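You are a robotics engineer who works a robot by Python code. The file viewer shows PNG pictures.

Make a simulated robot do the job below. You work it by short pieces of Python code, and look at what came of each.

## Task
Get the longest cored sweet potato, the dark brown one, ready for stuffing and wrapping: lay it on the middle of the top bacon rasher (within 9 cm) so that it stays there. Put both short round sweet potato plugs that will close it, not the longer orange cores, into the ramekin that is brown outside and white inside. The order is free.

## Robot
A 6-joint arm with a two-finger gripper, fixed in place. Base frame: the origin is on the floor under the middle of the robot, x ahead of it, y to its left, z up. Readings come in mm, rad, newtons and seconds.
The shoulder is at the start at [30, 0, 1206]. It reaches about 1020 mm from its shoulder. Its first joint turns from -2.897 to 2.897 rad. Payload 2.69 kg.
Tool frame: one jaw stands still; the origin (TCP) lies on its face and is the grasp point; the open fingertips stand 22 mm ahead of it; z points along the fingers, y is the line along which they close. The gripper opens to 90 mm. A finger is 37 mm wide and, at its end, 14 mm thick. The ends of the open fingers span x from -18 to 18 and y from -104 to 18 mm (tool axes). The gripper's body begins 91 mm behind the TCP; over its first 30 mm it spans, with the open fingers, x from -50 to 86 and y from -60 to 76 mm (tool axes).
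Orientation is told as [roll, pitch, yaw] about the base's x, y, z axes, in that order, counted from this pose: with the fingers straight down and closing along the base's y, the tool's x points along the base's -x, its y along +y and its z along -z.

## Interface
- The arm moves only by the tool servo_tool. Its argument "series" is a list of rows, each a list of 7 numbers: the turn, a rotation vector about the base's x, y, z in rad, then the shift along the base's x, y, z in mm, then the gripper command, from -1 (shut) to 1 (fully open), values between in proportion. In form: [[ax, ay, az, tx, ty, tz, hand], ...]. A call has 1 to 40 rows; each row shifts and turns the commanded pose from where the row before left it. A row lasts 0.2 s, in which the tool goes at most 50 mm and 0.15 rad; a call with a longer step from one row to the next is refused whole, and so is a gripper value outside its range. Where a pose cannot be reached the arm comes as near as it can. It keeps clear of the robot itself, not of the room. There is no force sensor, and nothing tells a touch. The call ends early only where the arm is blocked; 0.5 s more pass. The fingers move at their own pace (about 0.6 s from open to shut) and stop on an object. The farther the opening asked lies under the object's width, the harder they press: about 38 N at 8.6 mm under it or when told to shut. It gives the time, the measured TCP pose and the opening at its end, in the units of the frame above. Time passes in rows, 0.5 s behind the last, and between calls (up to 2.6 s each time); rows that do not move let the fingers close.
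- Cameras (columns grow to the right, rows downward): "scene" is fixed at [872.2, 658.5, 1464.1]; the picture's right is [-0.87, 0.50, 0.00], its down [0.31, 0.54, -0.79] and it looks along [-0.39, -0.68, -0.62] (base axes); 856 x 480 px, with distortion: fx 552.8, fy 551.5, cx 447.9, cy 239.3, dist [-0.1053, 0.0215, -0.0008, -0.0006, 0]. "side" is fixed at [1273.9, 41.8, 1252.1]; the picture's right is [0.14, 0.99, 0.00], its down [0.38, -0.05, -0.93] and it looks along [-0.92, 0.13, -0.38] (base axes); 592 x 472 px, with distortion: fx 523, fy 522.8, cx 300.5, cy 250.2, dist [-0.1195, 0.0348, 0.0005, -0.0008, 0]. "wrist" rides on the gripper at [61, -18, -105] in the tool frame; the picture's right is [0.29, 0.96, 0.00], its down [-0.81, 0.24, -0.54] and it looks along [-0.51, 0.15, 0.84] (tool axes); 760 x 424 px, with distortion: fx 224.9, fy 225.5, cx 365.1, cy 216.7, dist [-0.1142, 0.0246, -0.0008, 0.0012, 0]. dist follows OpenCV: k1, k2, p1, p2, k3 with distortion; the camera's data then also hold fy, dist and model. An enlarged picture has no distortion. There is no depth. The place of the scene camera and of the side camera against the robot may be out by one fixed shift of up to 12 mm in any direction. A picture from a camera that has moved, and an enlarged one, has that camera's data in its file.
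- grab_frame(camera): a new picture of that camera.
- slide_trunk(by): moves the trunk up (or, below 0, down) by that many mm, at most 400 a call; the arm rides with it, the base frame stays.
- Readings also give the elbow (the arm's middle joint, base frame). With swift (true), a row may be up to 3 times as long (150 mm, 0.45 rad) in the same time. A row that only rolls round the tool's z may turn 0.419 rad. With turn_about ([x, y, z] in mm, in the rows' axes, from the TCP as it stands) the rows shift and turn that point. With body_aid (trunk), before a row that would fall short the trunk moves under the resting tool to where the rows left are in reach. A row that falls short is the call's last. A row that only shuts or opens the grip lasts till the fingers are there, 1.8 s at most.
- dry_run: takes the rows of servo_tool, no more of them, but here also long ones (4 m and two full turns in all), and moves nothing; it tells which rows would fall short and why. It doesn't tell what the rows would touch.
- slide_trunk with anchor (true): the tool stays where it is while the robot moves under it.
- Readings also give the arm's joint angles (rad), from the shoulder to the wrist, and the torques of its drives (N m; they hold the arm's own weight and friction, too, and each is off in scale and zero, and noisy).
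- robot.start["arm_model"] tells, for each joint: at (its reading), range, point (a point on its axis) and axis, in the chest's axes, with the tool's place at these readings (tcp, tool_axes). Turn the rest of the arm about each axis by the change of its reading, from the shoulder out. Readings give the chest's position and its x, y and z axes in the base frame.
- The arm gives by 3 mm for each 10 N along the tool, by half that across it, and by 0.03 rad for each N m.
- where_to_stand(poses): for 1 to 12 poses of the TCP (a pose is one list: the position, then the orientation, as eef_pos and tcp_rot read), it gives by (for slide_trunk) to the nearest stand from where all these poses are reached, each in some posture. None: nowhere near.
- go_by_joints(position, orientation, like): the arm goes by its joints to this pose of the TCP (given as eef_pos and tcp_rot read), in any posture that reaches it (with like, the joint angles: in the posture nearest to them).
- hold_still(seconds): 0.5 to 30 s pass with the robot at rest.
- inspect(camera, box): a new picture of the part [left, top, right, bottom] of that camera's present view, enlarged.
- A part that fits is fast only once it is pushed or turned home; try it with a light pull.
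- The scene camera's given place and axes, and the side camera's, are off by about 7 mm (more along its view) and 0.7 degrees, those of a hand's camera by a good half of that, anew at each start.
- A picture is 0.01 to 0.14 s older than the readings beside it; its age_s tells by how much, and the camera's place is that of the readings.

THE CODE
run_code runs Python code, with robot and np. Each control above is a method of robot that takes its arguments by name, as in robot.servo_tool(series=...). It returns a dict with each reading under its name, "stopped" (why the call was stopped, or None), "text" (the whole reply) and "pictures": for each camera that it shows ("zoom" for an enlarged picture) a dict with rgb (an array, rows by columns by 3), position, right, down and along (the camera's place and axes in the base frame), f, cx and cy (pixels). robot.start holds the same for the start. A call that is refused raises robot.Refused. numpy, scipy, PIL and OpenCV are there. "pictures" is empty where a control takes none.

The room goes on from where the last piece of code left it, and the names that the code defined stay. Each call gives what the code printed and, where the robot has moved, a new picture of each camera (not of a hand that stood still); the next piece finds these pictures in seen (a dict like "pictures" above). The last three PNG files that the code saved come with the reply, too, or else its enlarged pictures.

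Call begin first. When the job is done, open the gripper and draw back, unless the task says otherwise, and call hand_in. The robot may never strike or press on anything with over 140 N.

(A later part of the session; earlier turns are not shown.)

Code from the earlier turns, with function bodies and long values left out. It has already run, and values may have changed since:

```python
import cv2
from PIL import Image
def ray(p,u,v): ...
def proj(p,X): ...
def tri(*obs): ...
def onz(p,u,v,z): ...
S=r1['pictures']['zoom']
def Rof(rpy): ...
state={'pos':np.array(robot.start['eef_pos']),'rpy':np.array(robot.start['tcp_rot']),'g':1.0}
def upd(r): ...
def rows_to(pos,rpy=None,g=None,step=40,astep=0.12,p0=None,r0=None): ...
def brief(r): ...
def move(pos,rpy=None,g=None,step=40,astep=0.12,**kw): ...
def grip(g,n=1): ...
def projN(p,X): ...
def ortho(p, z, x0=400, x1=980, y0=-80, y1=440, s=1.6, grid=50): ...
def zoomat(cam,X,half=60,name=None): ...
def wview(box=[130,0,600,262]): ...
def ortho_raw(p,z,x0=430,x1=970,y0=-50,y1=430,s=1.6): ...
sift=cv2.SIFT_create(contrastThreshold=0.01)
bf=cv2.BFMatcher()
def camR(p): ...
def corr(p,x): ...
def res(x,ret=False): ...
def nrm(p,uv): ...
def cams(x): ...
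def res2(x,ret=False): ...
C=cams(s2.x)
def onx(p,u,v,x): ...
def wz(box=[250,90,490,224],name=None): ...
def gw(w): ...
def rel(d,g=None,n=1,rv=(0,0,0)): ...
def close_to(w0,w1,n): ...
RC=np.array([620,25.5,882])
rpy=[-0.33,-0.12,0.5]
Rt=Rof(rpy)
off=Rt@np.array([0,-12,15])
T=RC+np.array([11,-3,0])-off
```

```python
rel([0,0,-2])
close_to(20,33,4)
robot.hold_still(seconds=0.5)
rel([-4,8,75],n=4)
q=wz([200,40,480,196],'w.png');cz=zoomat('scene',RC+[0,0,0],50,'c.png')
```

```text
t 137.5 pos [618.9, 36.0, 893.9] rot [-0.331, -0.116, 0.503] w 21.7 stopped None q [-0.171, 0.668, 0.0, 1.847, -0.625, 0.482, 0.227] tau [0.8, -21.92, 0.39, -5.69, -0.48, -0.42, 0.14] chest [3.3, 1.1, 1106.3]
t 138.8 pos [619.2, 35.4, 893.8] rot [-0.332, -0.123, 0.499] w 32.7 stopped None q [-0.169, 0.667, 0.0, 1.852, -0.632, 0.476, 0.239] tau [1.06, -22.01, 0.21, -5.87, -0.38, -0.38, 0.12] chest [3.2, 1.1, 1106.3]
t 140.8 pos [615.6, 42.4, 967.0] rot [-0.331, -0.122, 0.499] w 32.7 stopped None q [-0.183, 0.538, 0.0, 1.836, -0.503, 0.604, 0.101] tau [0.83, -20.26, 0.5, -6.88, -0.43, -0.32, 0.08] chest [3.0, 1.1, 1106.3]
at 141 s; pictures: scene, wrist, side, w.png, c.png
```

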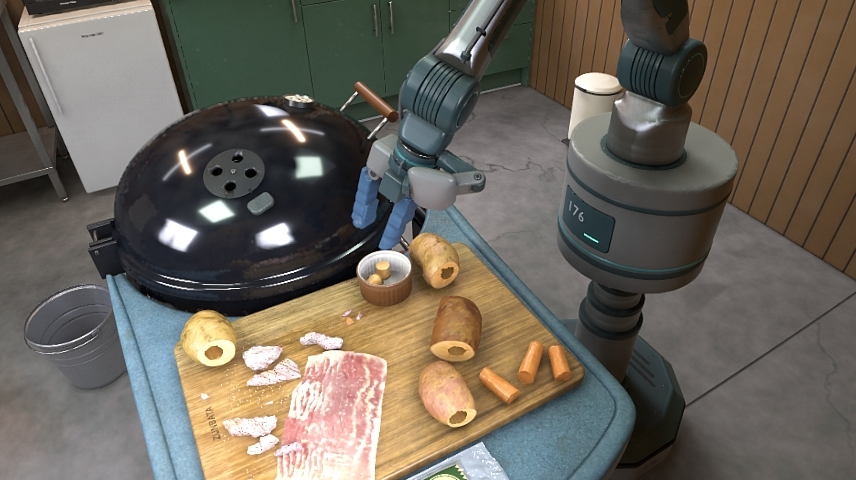

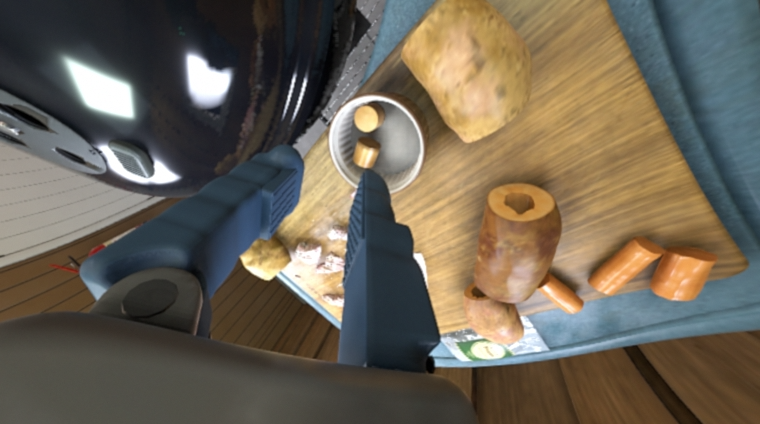

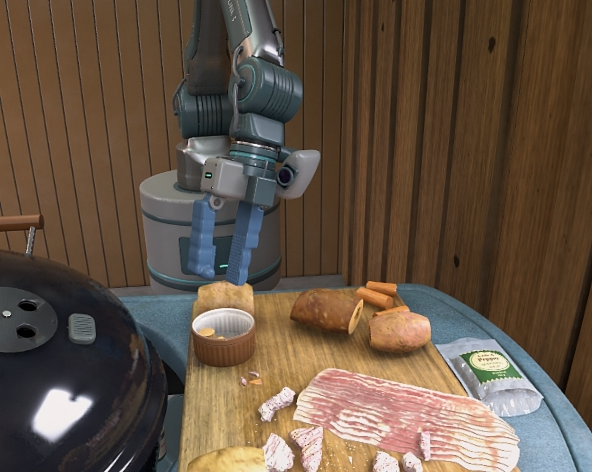

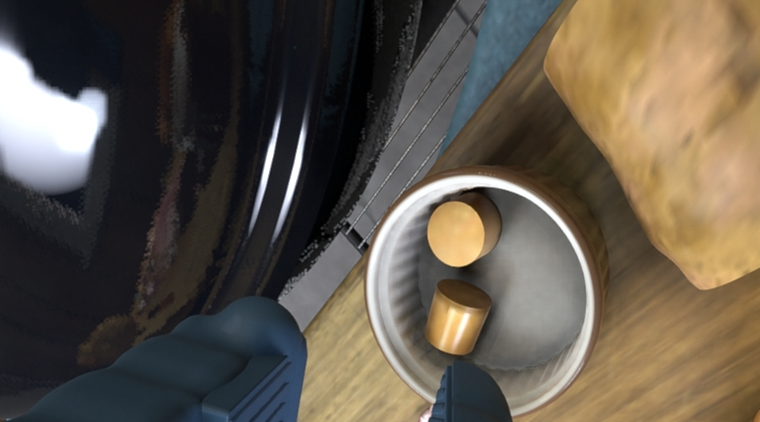

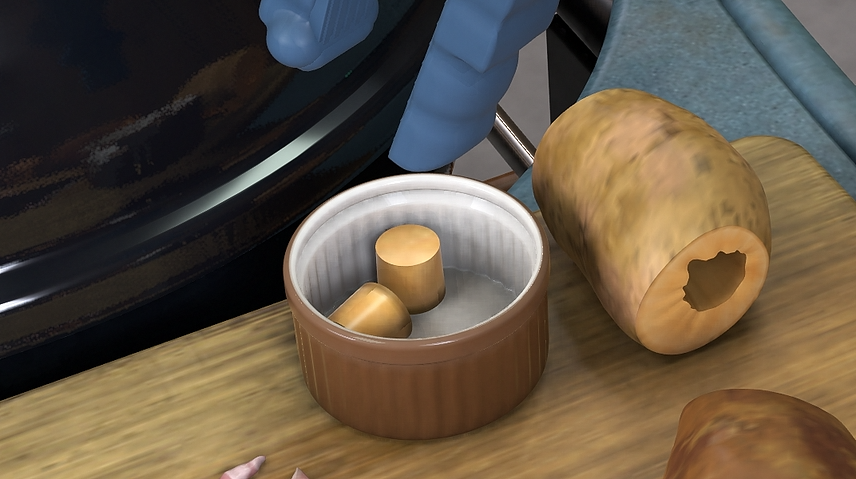

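```python
move([640,120,1000],[0,0,0.5],g=1,step=30)
move([720,230,990],[0,-0.1,1.0],step=30);robot.hold_still(seconds=0.5)
b1=wz([130,0,600,262],'b1.png')
move([730,330,990],[0,-0.15,0.3],step=30);robot.hold_still(seconds=0.5)
b2=wz([100,0,500,230],'b2.png')
Image.fromarray(np.hstack([ortho(b,840,620,920,80,380,2.6,20) for b in (b1,b2)])).save('o.png')
```

```text
t 145.5 pos [641.0, 121.4, 1000.9] rot [0.002, 0.0, 0.5] w 89.9 stopped None q [-0.195, 0.656, 0.0, 1.464, 0.003, 1.018, -0.307] tau [0.65, -23.51, 0.06, -7.42, -0.1, -0.39, 0.1] chest [3.5, 1.3, 1106.3]
t 147.7 pos [722.5, 227.7, 989.1] rot [-0.006, -0.097, 0.999] w 89.9 stopped None q [-0.298, 0.897, 0.0, 1.045, 0.066, 1.119, -0.73] tau [1.16, -27.69, 0.2, -8.66, 0.01, -0.34, 0.1] chest [4.5, 0.8, 1105.2]
t 150.5 pos [727.9, 332.1, 990.5] rot [0.006, -0.153, 0.295] w 89.9 stopped None q [-0.45, 0.991, 0.0, 0.859, -0.019, 1.136, 0.162] tau [0.92, -29.62, 0.25, -8.64, -0.11, -0.59, 0.07] chest [3.5, 1.7, 1106.5]
at 151 s; pictures: scene, wrist, side, b1.png, b2.png, o.png
```

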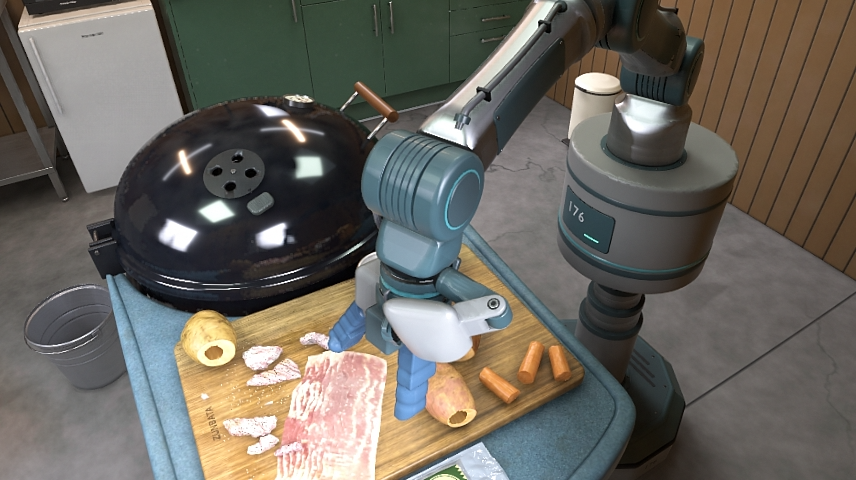

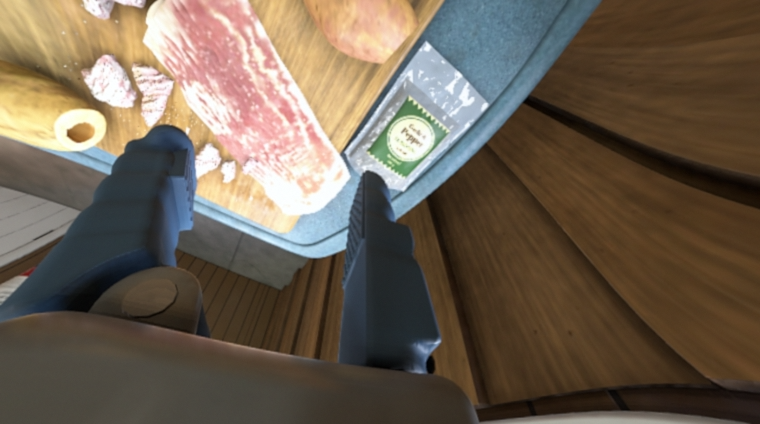

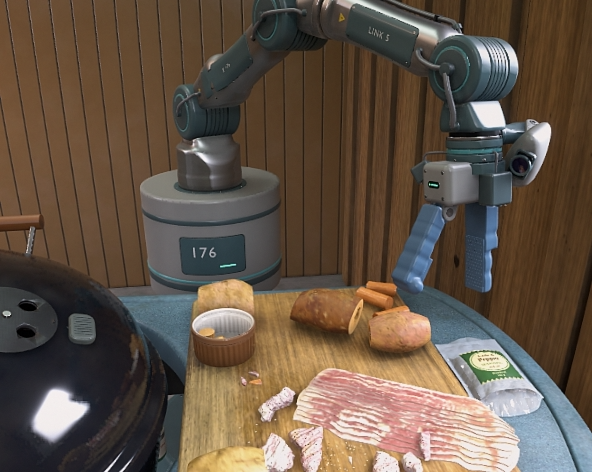

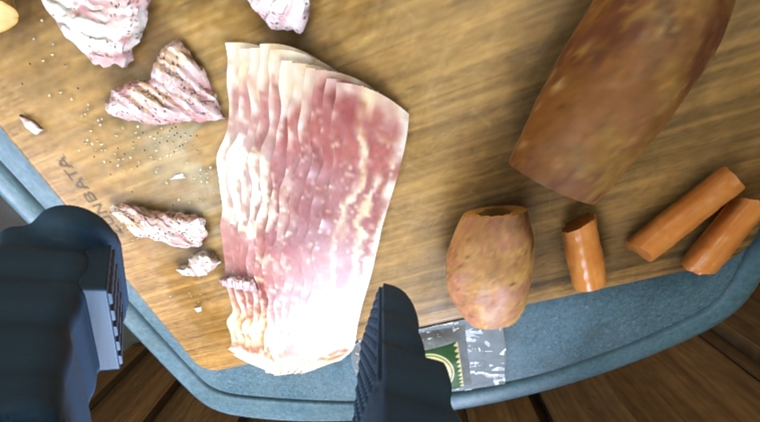

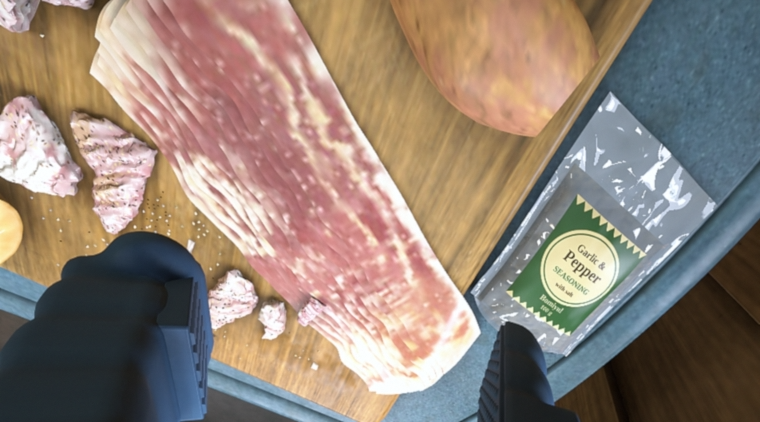

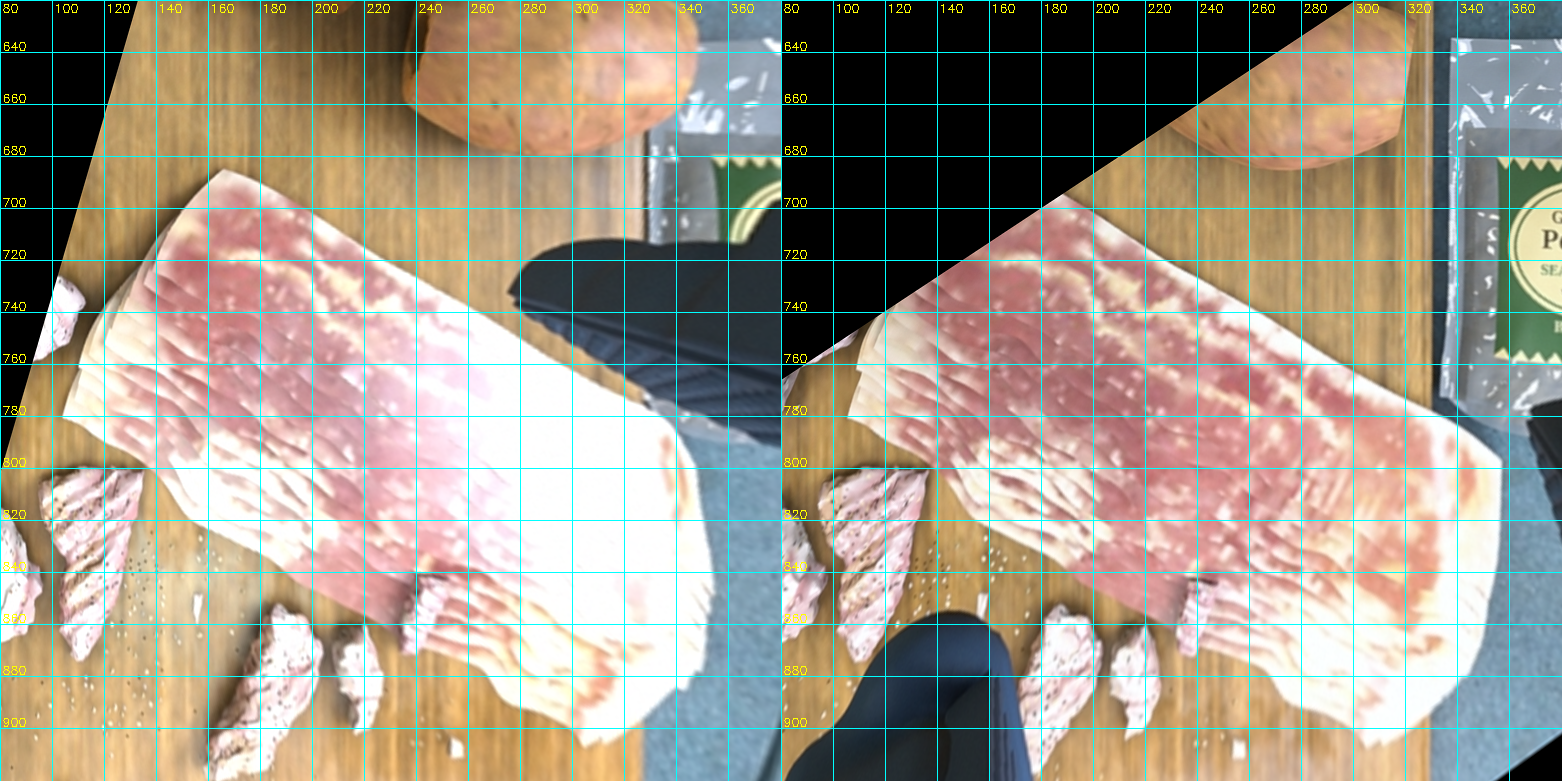

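```python
def feats(p,z=840):
    im,u,v=ortho_raw(p,z,620,960,40,380,2.2);g=cv2.cvtColor(im,cv2.COLOR_RGB2GRAY)
    k,ds=sift.detectAndCompute(g,None);pts=np.array([q.pt for q in k],np.float32)
    uv=np.stack([cv2.remap(w,pts[:,:1].copy(),pts[:,1:].copy(),cv2.INTER_LINEAR)[:,0] for w in (u,v)],1)
    return pts,uv,ds
def match3d(p1,p2):
    f1,f2=feats(p1),feats(p2);out=[]
    for m1,m2 in bf.knnMatch(f1[2],f2[2],k=2):
        if m1.distance<0.75*m2.distance and np.linalg.norm(f1[0][m1.queryIdx]-f2[0][m1.trainIdx])<25:
            X,e=tri((p1,*f1[1][m1.queryIdx]),(p2,*f2[1][m1.trainIdx]))
            out.append([*X,e[0]])
    return np.array(out)
al=np.array([0.505,0.863]);ac=np.array([0.863,-0.505]);BM=np.array([759,248])
for pa,pb in [(b1,b2),(b2,corr(S,np.zeros(6))),(b1,C[4])]:
    Q=match3d(pa,pb);s_=(Q[:,:2]-BM)@ac;t_=(Q[:,:2]-BM)@al
    print(len(Q),np.median(Q[:,3]))
    for lo in range(-60,130,12):
        m=(s_>=lo)&(s_<lo+12)&(t_>-105)&(t_<50)
        if m.sum(): print(lo,m.sum(),round(np.median(Q[m,2]),1),end=' | ')
    print()
for P in [[742,217,868,0,0,2.61],[776,279,868,0,0,-0.53],[776,279,868,0,-0.2,-0.53],[728,266,868,0,0,1.04]]:
    print(P,robot.where_to_stand(poses=[P])['text'])
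```

```text
398 0.2
-60 20 836.9 | -48 21 836.8 | -36 7 836.9 | -24 16 839.2 | -12 22 843.3 | 0 23 845.6 | 12 14 848.1 | 24 9 848.9 | 36 34 849.1 | 48 32 848.8 | 60 10 846.1 | 72 11 842.3 | 84 8 838.4 | 96 13 839.8 | 108 17 843.4 | 120 11 843.4 | 
471 1.1
-60 23 826.2 | -48 21 826.7 | -36 34 824.9 | -24 14 826.8 | -12 36 830.6 | 0 41 832.6 | 12 43 835.9 | 24 30 838.4 | 36 19 838.9 | 48 32 839.4 | 60 9 838.9 | 72 9 832.0 | 84 19 829.5 | 96 11 826.8 | 108 6 826.5 | 120 18 832.0 | 
292 0.2
-60 7 838.4 | -48 30 838.6 | -36 13 839.3 | -24 18 841.6 | -12 24 844.7 | 0 23 847.8 | 12 9 850.9 | 24 5 850.6 | 36 8 851.2 | 48 4 851.7 | 72 5 841.6 | 84 4 840.9 | 96 3 843.6 | 108 9 845.0 | 120 6 845.9 | 
[742, 217, 868, 0, 0, 2.61] by: None
[776, 279, 868, 0, 0, -0.53] by: None
[776, 279, 868, 0, -0.2, -0.53] by: None
[728, 266, 868, 0, 0, 1.04] by: None
at 154 s; pictures: scene, wrist, side
```

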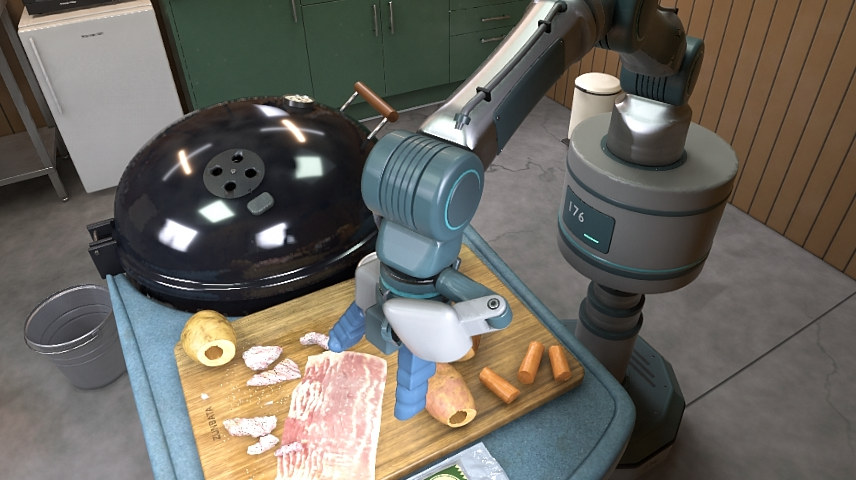

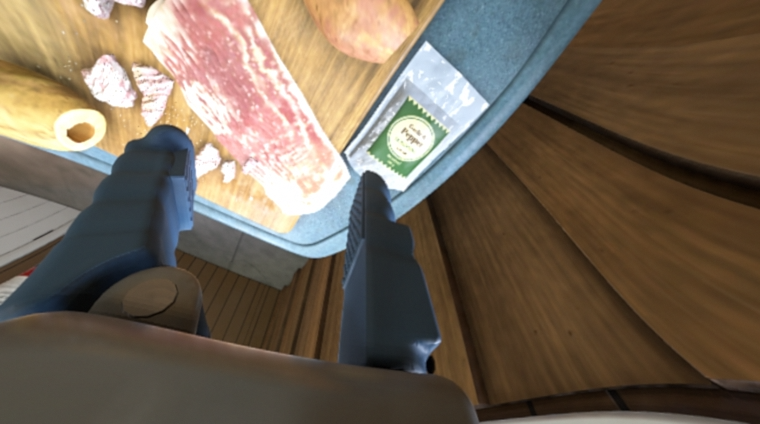

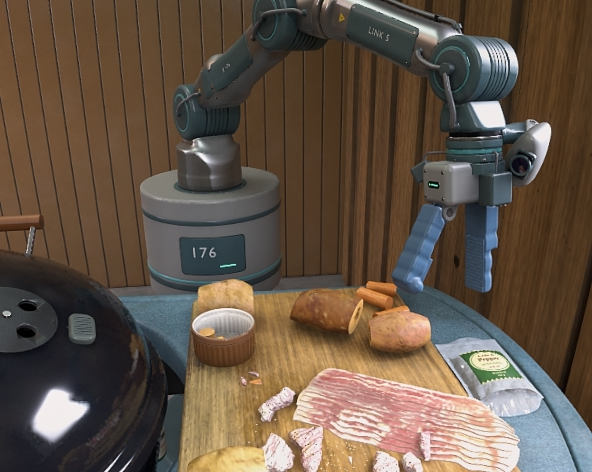

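```python
yaw=0.916;ey=np.array([-np.sin(yaw),np.cos(yaw),0]);ea=np.array([np.cos(yaw),np.sin(yaw),0])
G=np.array([548,209.5,0])
move([G[0],G[1],985],[0,0,yaw],g=1,step=35)
rows=rows_to([640,190,985],[0,0.16,2.61])+[[0,0,0,102,27,0,1],[0,0,0,0,0,-112,1]]
print(robot.dry_run(series=rows)['text'])
move([G[0],G[1],935],[0,0,yaw],step=20)
robot.hold_still(seconds=0.5)
q=wz([130,40,500,246],'w.png')
Image.fromarray(ortho(q,870,500,680,90,280,3.5,10)).save('o.png')
cz=zoomat('scene',[581,184,900],70,'c.png')
```

```text
t 158.9 pos [548.4, 210.3, 987.1] rot [-0.005, 0.004, 0.918] w 89.9 stopped None q [-0.387, 0.536, 0.0, 1.726, -0.005, 0.876, -0.525] tau [1.19, -22.07, 0.2, -7.09, -0.17, -0.38, 0.06] chest [3.0, 1.2, 1106.5]
every row is in reach
t 160.1 pos [547.7, 209.8, 933.5] rot [-0.003, -0.003, 0.918] w 89.9 stopped None q [-0.386, 0.611, 0.0, 1.765, 0.0, 0.759, -0.532] tau [1.16, -22.18, 0.12, -6.26, -0.23, -0.36, 0.06] chest [4.2, 0.8, 1104.9]
at 162 s; pictures: scene, wrist, side, w.png, o.png, c.png
```

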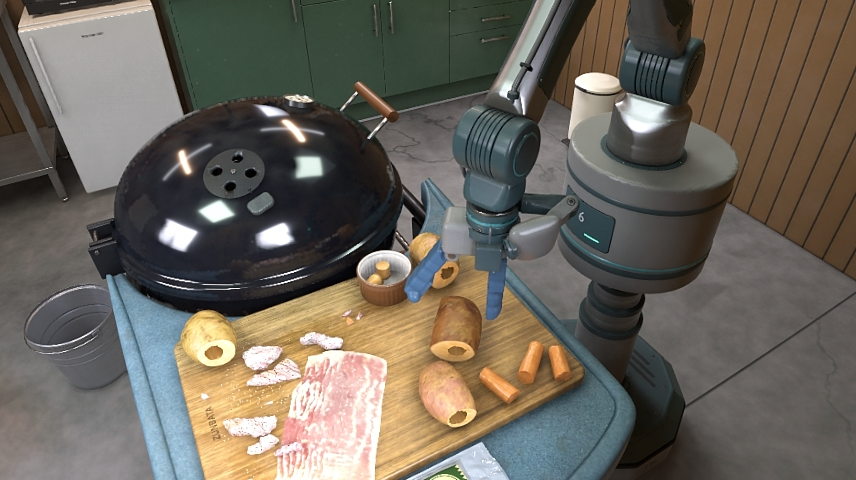

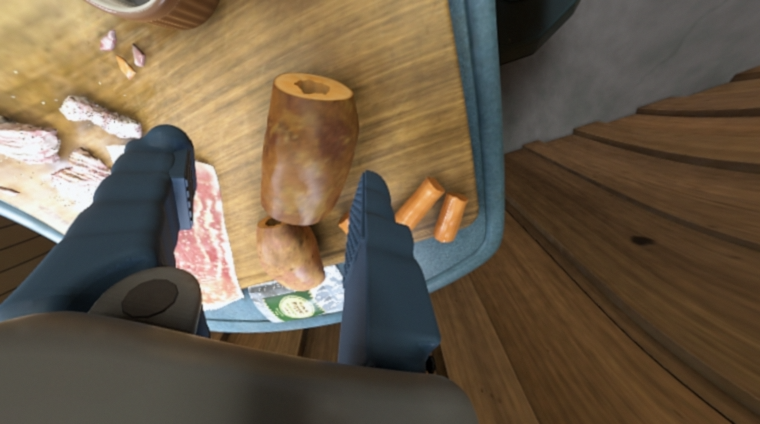

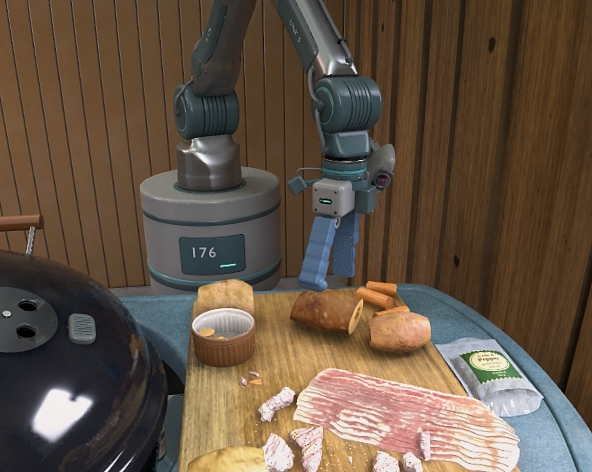

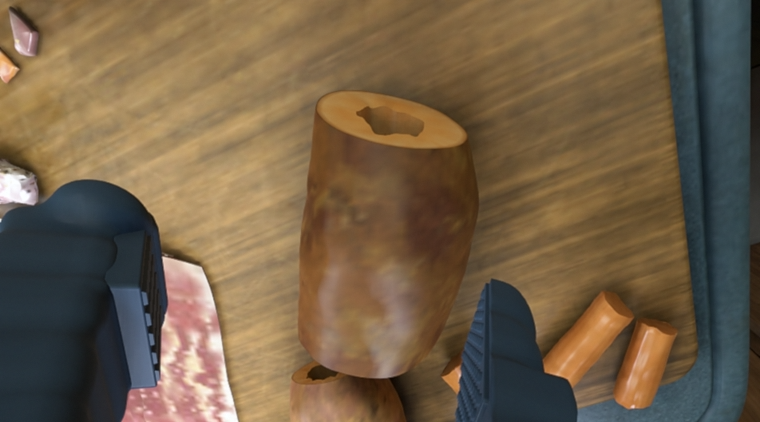

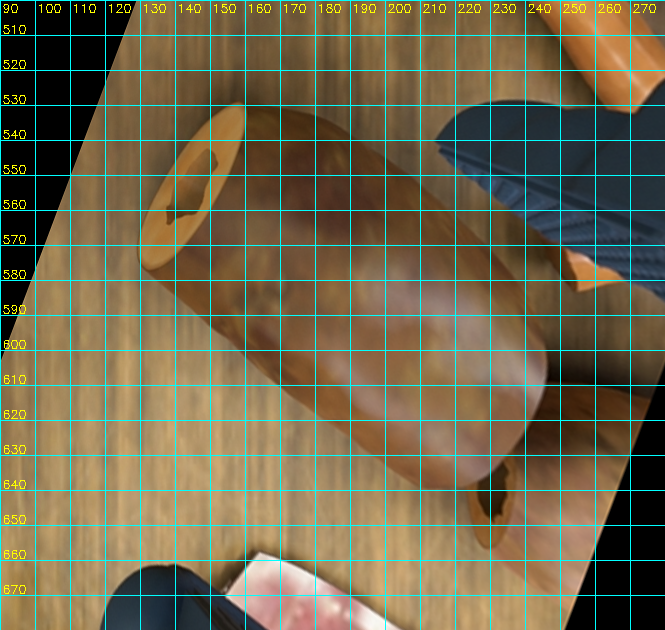

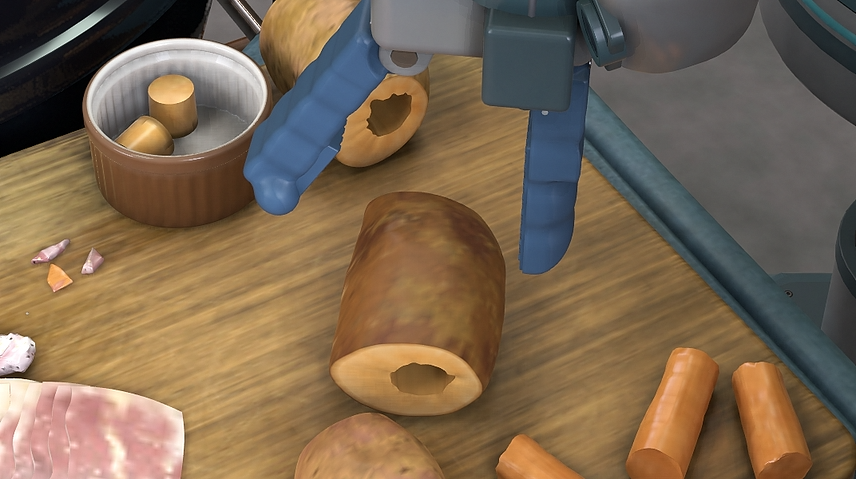

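```python
G2=G+ea*2
move([G2[0],G2[1],867],[0,0,yaw],step=12)
robot.hold_still(seconds=0.5)
q=wz([130,70,500,276],'w.png')
cz=zoomat('scene',[581,184,880],60,'c.png');sz=zoomat('side',[581,184,880],50,'s.png')
```

```text
t 166.1 pos [549.1, 210.2, 866.4] rot [0.009, 0.001, 0.918] w 89.9 stopped None q [-0.382, 0.73, 0.0, 1.765, 0.012, 0.648, -0.545] tau [0.43, -23.27, 0.19, -5.5, -0.23, -0.37, 0.16] chest [4.4, 0.8, 1104.9]
at 168 s; pictures: scene, wrist, side, w.png, c.png, s.png
```

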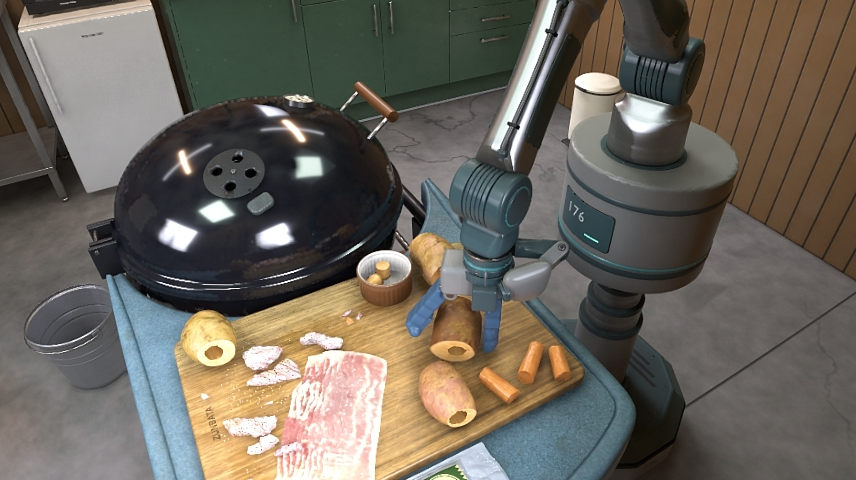

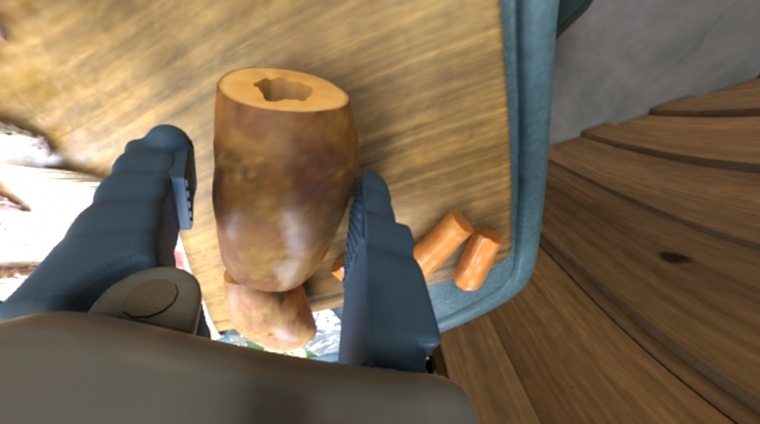

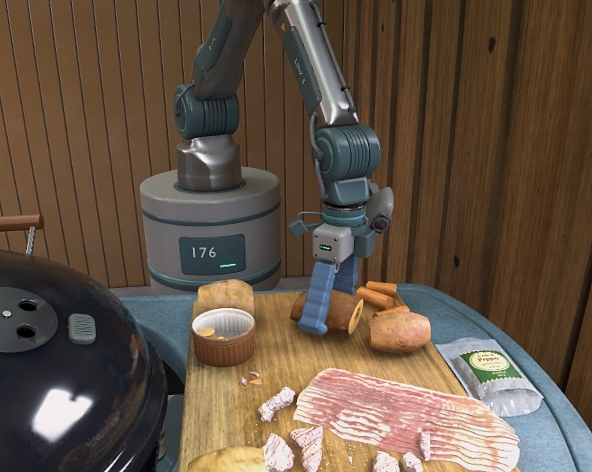

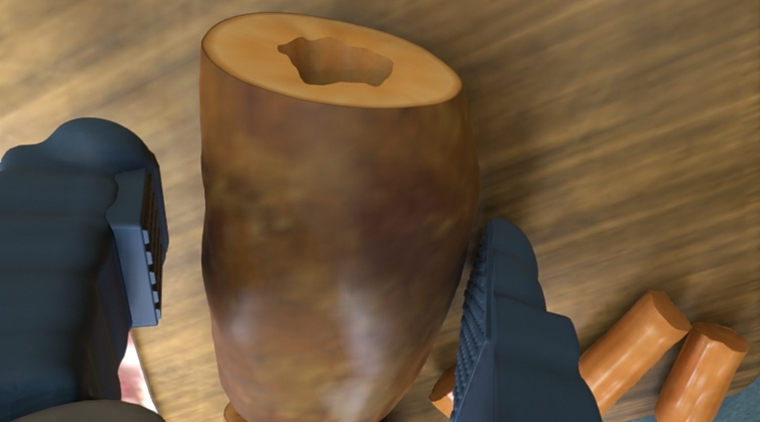

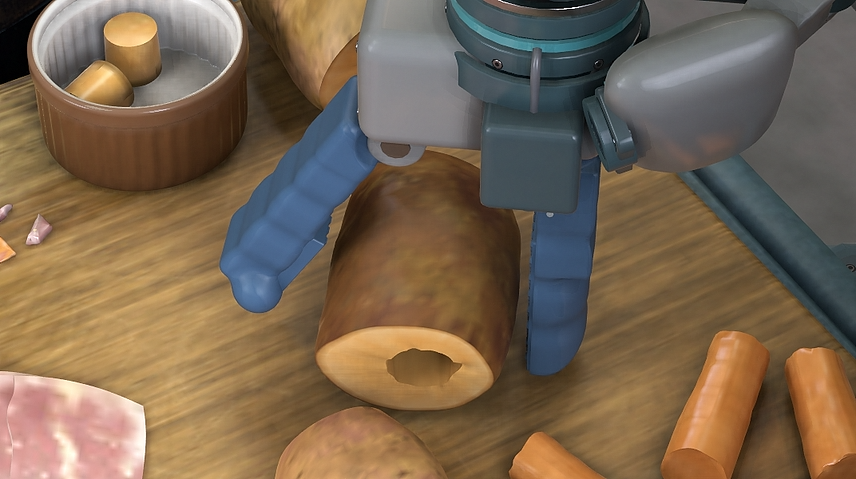

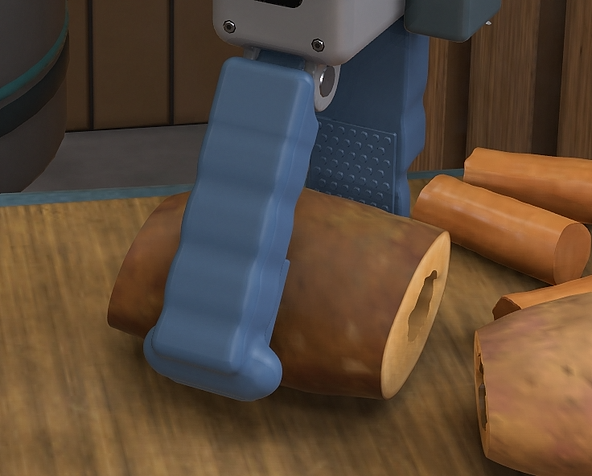

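```python
rel(-ey*3.5+np.array([0,0,-1]))
close_to(90,58,10)
rel([0,0,0],n=2)
cz=zoomat('scene',[581,184,880],60,'c0.png')
rel([0,0,25]-ea*2,n=4)
robot.hold_still(seconds=1)
cz=zoomat('scene',[581,184,890],60,'c.png');sz=zoomat('side',[581,184,890],50,'s.png')
```

```text
t 171.1 pos [552.9, 208.1, 867.0] rot [0.009, 0.001, 0.918] w 89.9 stopped None q [-0.377, 0.735, 0.0, 1.756, 0.012, 0.651, -0.55] tau [0.63, -22.95, 0.32, -5.78, -0.05, -0.22, 0.06] chest [4.6, 0.7, 1104.9]
t 173.8 pos [552.4, 208.2, 866.8] rot [-0.001, 0.001, 0.914] w 72.1 stopped None q [-0.38, 0.735, 0.0, 1.759, 0.0, 0.646, -0.538] tau [0.72, -22.46, 0.36, -5.97, -0.21, -0.56, 0.09] chest [4.1, 0.6, 1104.9]
t 174.4 pos [552.5, 208.2, 866.8] rot [-0.001, 0.001, 0.914] w 72.1 stopped None q [-0.38, 0.735, 0.0, 1.759, 0.0, 0.646, -0.538] tau [0.68, -22.41, 0.02, -6.1, -0.16, -0.56, 0.05] chest [4.1, 0.6, 1104.9]
t 176.3 pos [550.2, 207.1, 890.7] rot [0.003, 0.002, 0.918] w 72.1 stopped None q [-0.379, 0.686, 0.0, 1.765, 0.005, 0.689, -0.543] tau [1.18, -24.15, 0.24, -6.68, -0.24, -0.37, 0.03] chest [4.5, 0.8, 1104.9]
at 178 s; pictures: scene, wrist, side, c0.png, c.png, s.png
```

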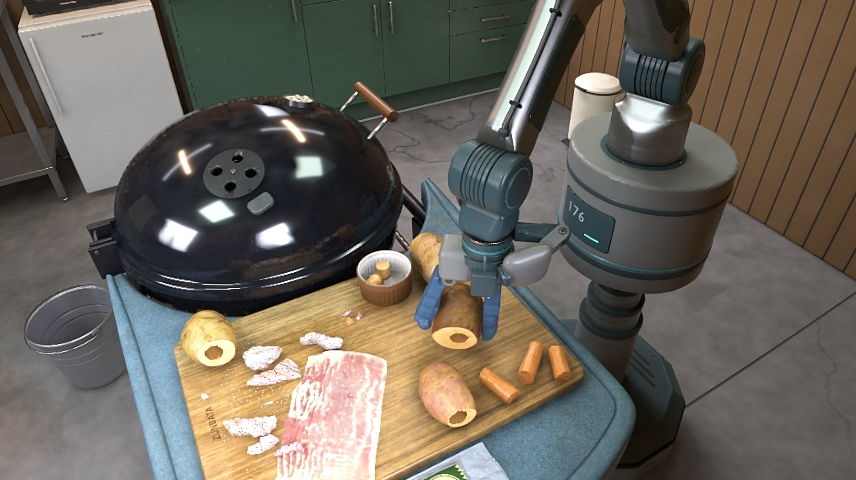

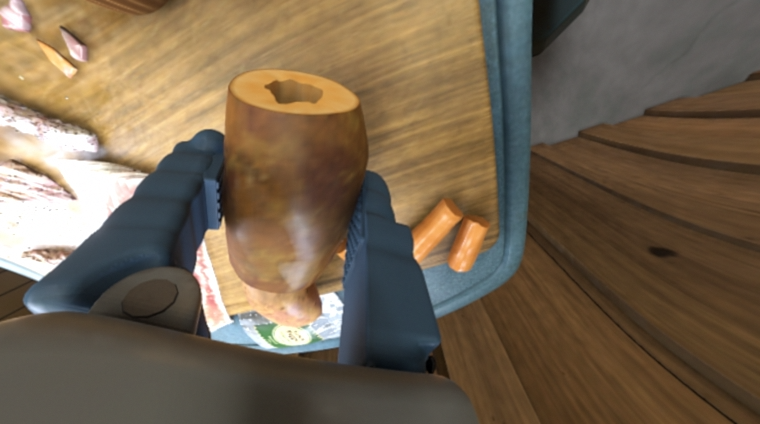

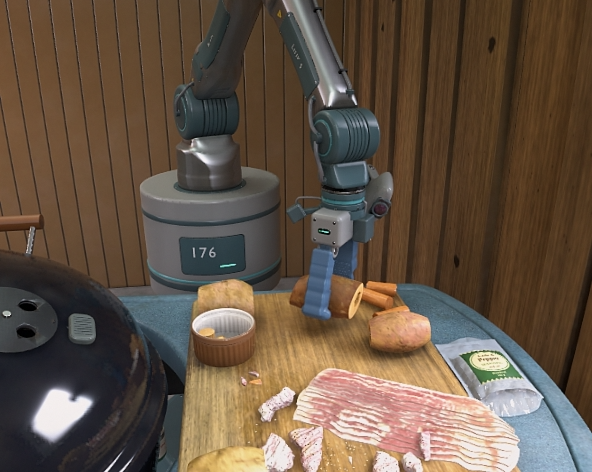

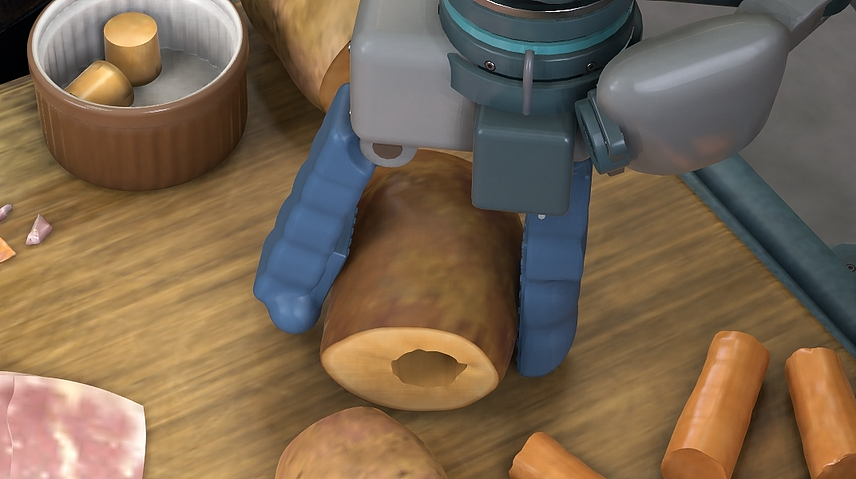

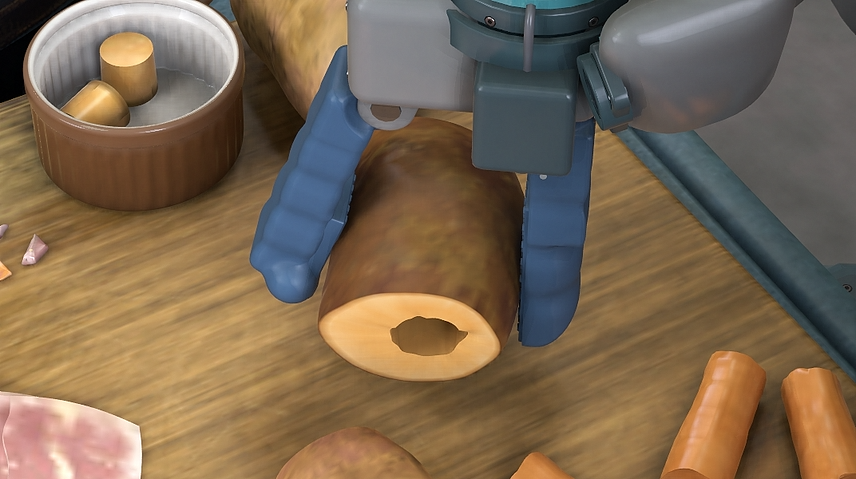

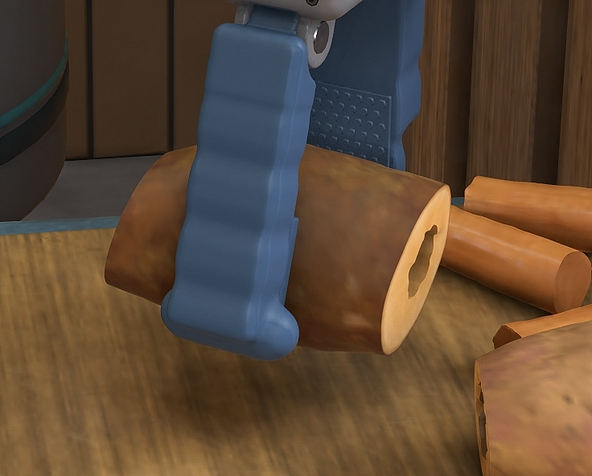

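```python
move([550,207,955],[0,0,0.916],step=15)
move([640,190,955],[0,0,1.75],step=15,astep=0.08)
robot.hold_still(seconds=0.5)
Rt=Rof(state['rpy']);pc=state['pos']+Rt@np.array([0,-35.5,0])
sz=zoomat('side',pc,55,'s.png');Sside=sz;Sstate=(state['pos'].copy(),Rt.copy())
wz([130,40,500,300],'w.png');
```

```text
t 182.3 pos [550.8, 208.2, 955.6] rot [0.003, 0.002, 0.918] w 72.1 stopped None q [-0.377, 0.585, 0.0, 1.737, 0.003, 0.819, -0.543] tau [0.61, -22.43, 0.29, -8.05, -0.18, -0.21, 0.11] chest [4.3, 0.7, 1104.9]
t 185.1 pos [639.3, 188.2, 953.5] rot [0.0, -0.008, 1.746] w 72.1 stopped None q [-0.295, 0.744, 0.0, 1.442, 0.009, 0.951, -1.456] tau [0.35, -26.77, 0.22, -8.29, -0.22, -0.51, 0.14] chest [3.8, 0.6, 1106.3]
at 186 s; pictures: scene, wrist, side, s.png, w.png
```

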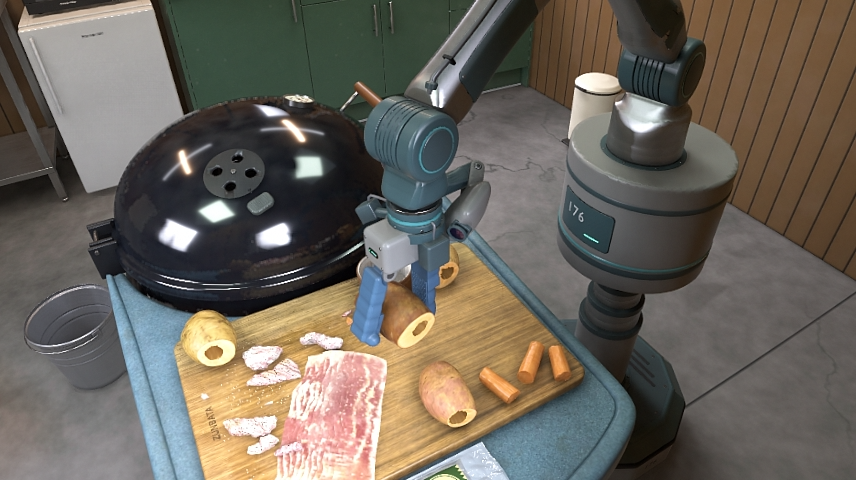

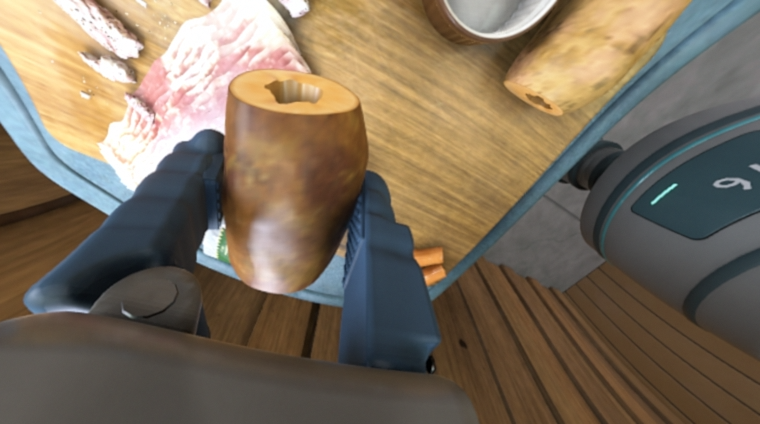

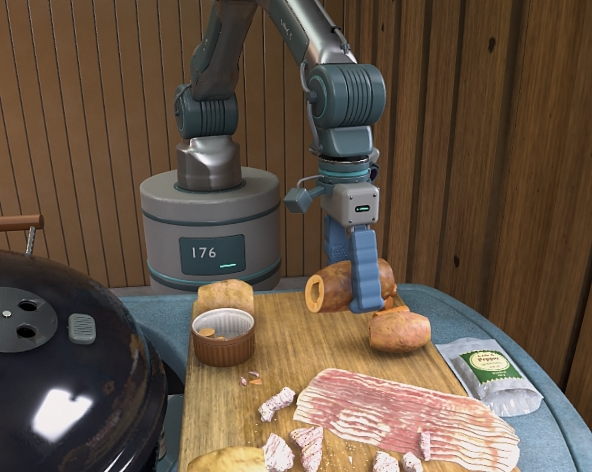

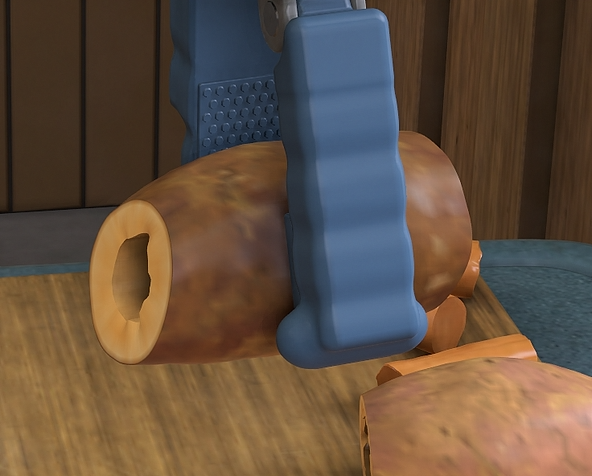

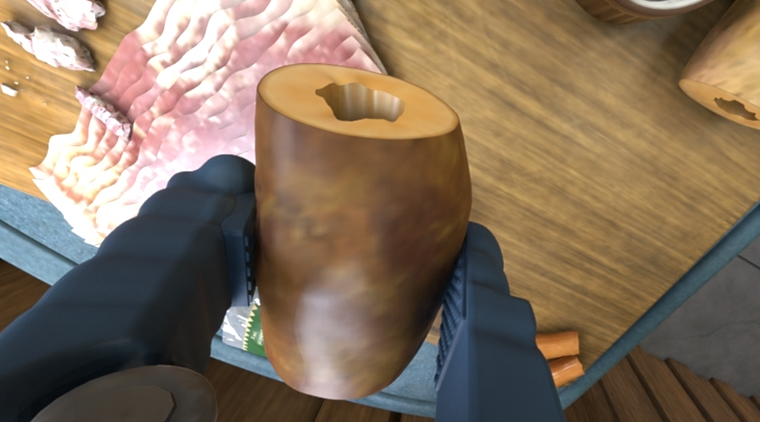

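```python
rpy=[0,0.16,2.61];Rt=Rof(rpy)
bot=np.array([*(BM+12*ac-2*al),847.5])
T=bot-Rt@np.array([0,-35.5,30.3]);print(T)
print(robot.dry_run(series=rows_to([T[0],T[1],950],rpy)+[[0,0,0,0,0,T[2]-955,state['g']]])['text'])
move([T[0],T[1],950],rpy,step=15,astep=0.08)
move(T+[0,0,18],rpy,step=12)
robot.hold_still(seconds=0.5)
sz=zoomat('side',bot+[0,0,25],65,'s.png');cz=zoomat('scene',bot+[0,0,25],70,'c.png')
q=wz([130,0,500,300],'w.png')
```

```text
[746.19  212.06  877.413]
every row is in reach
t 191.8 pos [745.3, 213.7, 950.8] rot [-0.005, 0.168, 2.605] w 72.1 stopped None q [-0.328, 0.967, 0.0, 1.023, -0.143, 1.044, -2.211] tau [1.0, -30.61, 0.22, -10.1, -0.37, -0.58, 0.18] chest [4.2, 1.0, 1106.3]
t 193.3 pos [747.1, 210.1, 896.5] rot [0.008, 0.153, 2.614] w 72.1 stopped None q [-0.323, 1.044, 0.0, 1.019, -0.145, 0.983, -2.215] tau [1.1, -31.75, 0.17, -8.94, -0.26, -0.62, 0.13] chest [4.2, 0.9, 1106.3]
at 195 s; pictures: scene, wrist, side, s.png, c.png, w.png
```

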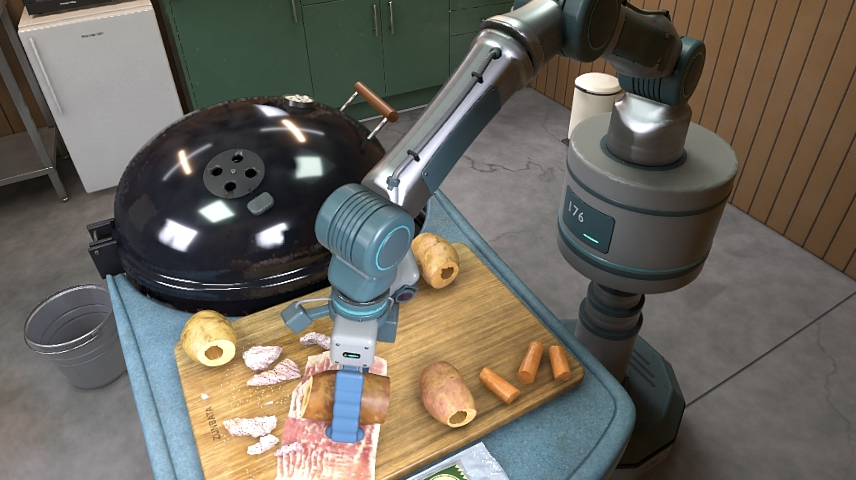

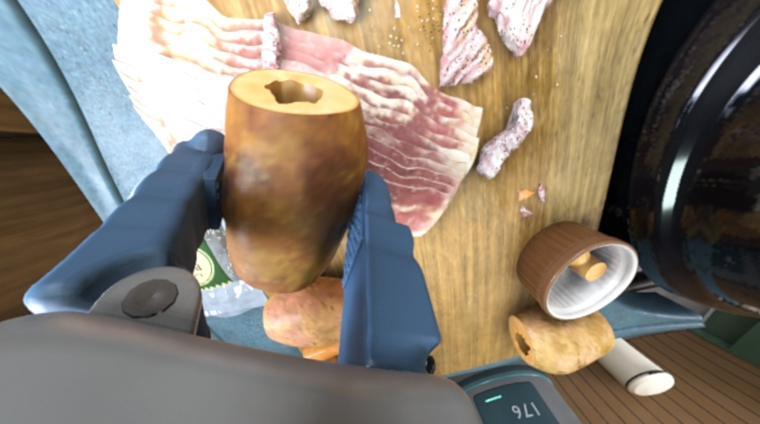

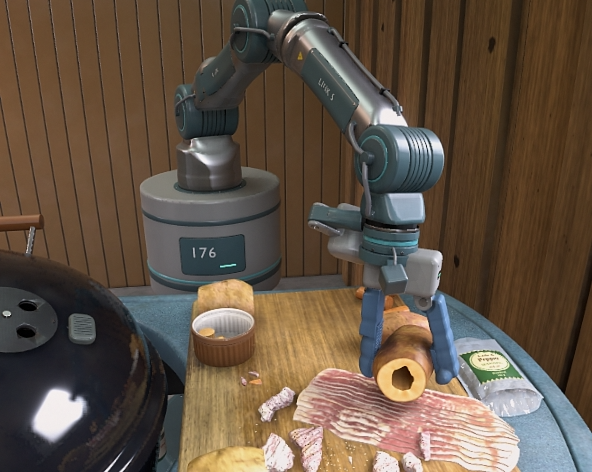

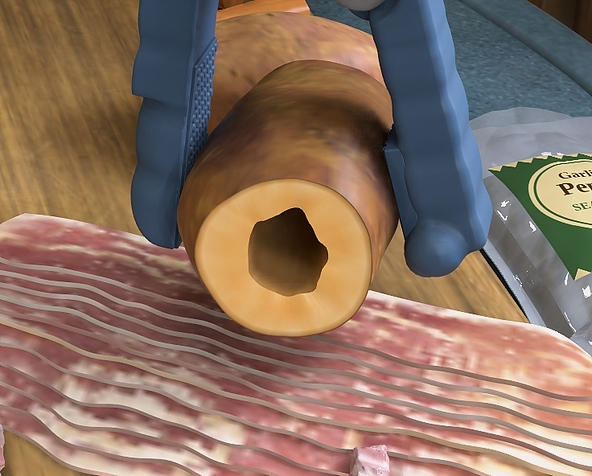

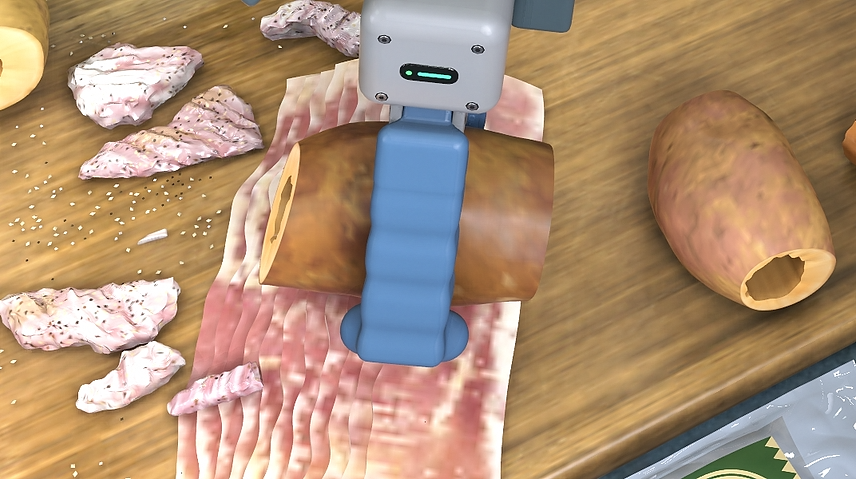

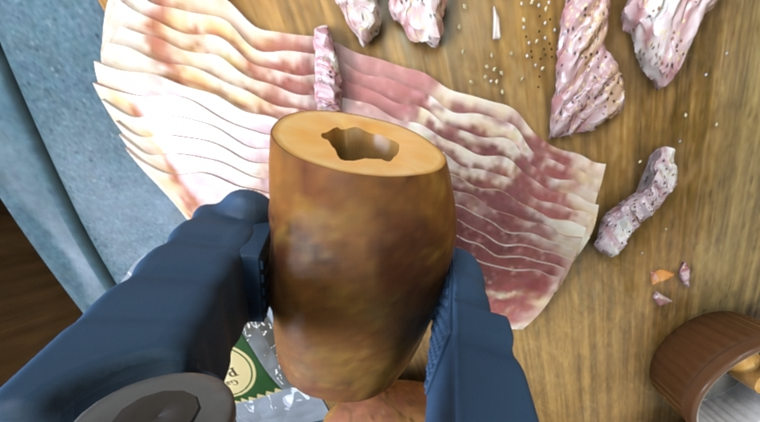

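```python
T=T-np.array([*(4*ac),1.0])
move(T+[0,0,7],rpy,step=6)
def tq(n=5):
    t=[];p=[]
    for i in range(n):
        r=robot.hold_still(seconds=0.5);t.append(r['joint torques']);p.append(r['eef_pos'])
    return np.mean(t,0),np.mean(p,0)
ims=[]
for k in range(4):
    rel([0,0,-2])
    print('   ',*tq(3))
    ims.append(robot.inspect(camera='wrist',box=[190,40,410,162])['pictures']['zoom']['rgb'])
print([np.abs(ims[i+1][120:400,200:520].astype(float)-ims[i][120:400,200:520]).mean() for i in range(3)])
sz=zoomat('side',bot+[0,0,15],55,'s.png');cz=zoomat('scene',bot+[0,0,15],60,'c.png')
```

```text
t 198.9 pos [744.3, 214.6, 883.2] rot [-0.001, 0.162, 2.612] w 72.1 stopped None q [-0.33, 1.045, 0.0, 1.054, -0.15, 0.935, -2.201] tau [0.99, -31.46, 0.15, -9.21, -0.15, -0.46, 0.05] chest [4.2, 1.0, 1106.3]
t 199.6 pos [742.5, 214.7, 879.3] rot [-0.001, 0.162, 2.612] w 72.1 stopped None q [-0.33, 1.047, 0.0, 1.056, -0.15, 0.93, -2.199] tau [1.04, -31.65, 0.02, -8.87, -0.25, -0.68, 0.09] chest [4.2, 1.0, 1106.3]
    [  0.893 -31.597   0.177  -9.127  -0.303  -0.613   0.14 ] [742.6   214.7   879.333]
t 202.0 pos [743.7, 214.2, 877.6] rot [-0.001, 0.162, 2.612] w 72.1 stopped None q [-0.332, 1.051, 0.0, 1.056, -0.152, 0.929, -2.197] tau [0.74, -31.77, 0.27, -9.07, -0.34, -0.68, 0.1] chest [4.3, 1.0, 1106.3]
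    [  0.787 -31.54    0.223  -9.087  -0.283  -0.573   0.117] [743.7 214.2 877.8]
t 204.7 pos [743.9, 214.1, 875.6] rot [-0.001, 0.162, 2.612] w 72.1 stopped None q [-0.332, 1.051, 0.0, 1.061, -0.152, 0.923, -2.197] tau [1.04, -30.72, 0.09, -8.98, -0.21, -0.54, 0.1] chest [4.2, 1.0, 1106.3]
    [  0.85  -31.353   0.203  -9.057  -0.287  -0.573   0.127] [744.3 214.  875.1]
t 207.1 pos [743.1, 214.6, 874.8] rot [-0.003, 0.162, 2.612] w 72.1 stopped None q [-0.332, 1.054, 0.0, 1.059, -0.152, 0.92, -2.196] tau [0.82, -31.19, 0.02, -8.71, -0.3, -0.59, 0.14] chest [4.2, 1.0, 1106.3]
    [  0.66  -30.717   0.267  -8.743  -0.237  -0.56    0.13 ] [743.  214.6 874.9]
[np.float64(8.701837797619048), np.float64(5.563470982142857), np.float64(11.24906994047619)]
at 210 s; pictures: scene, wrist, side, s.png, c.png
```

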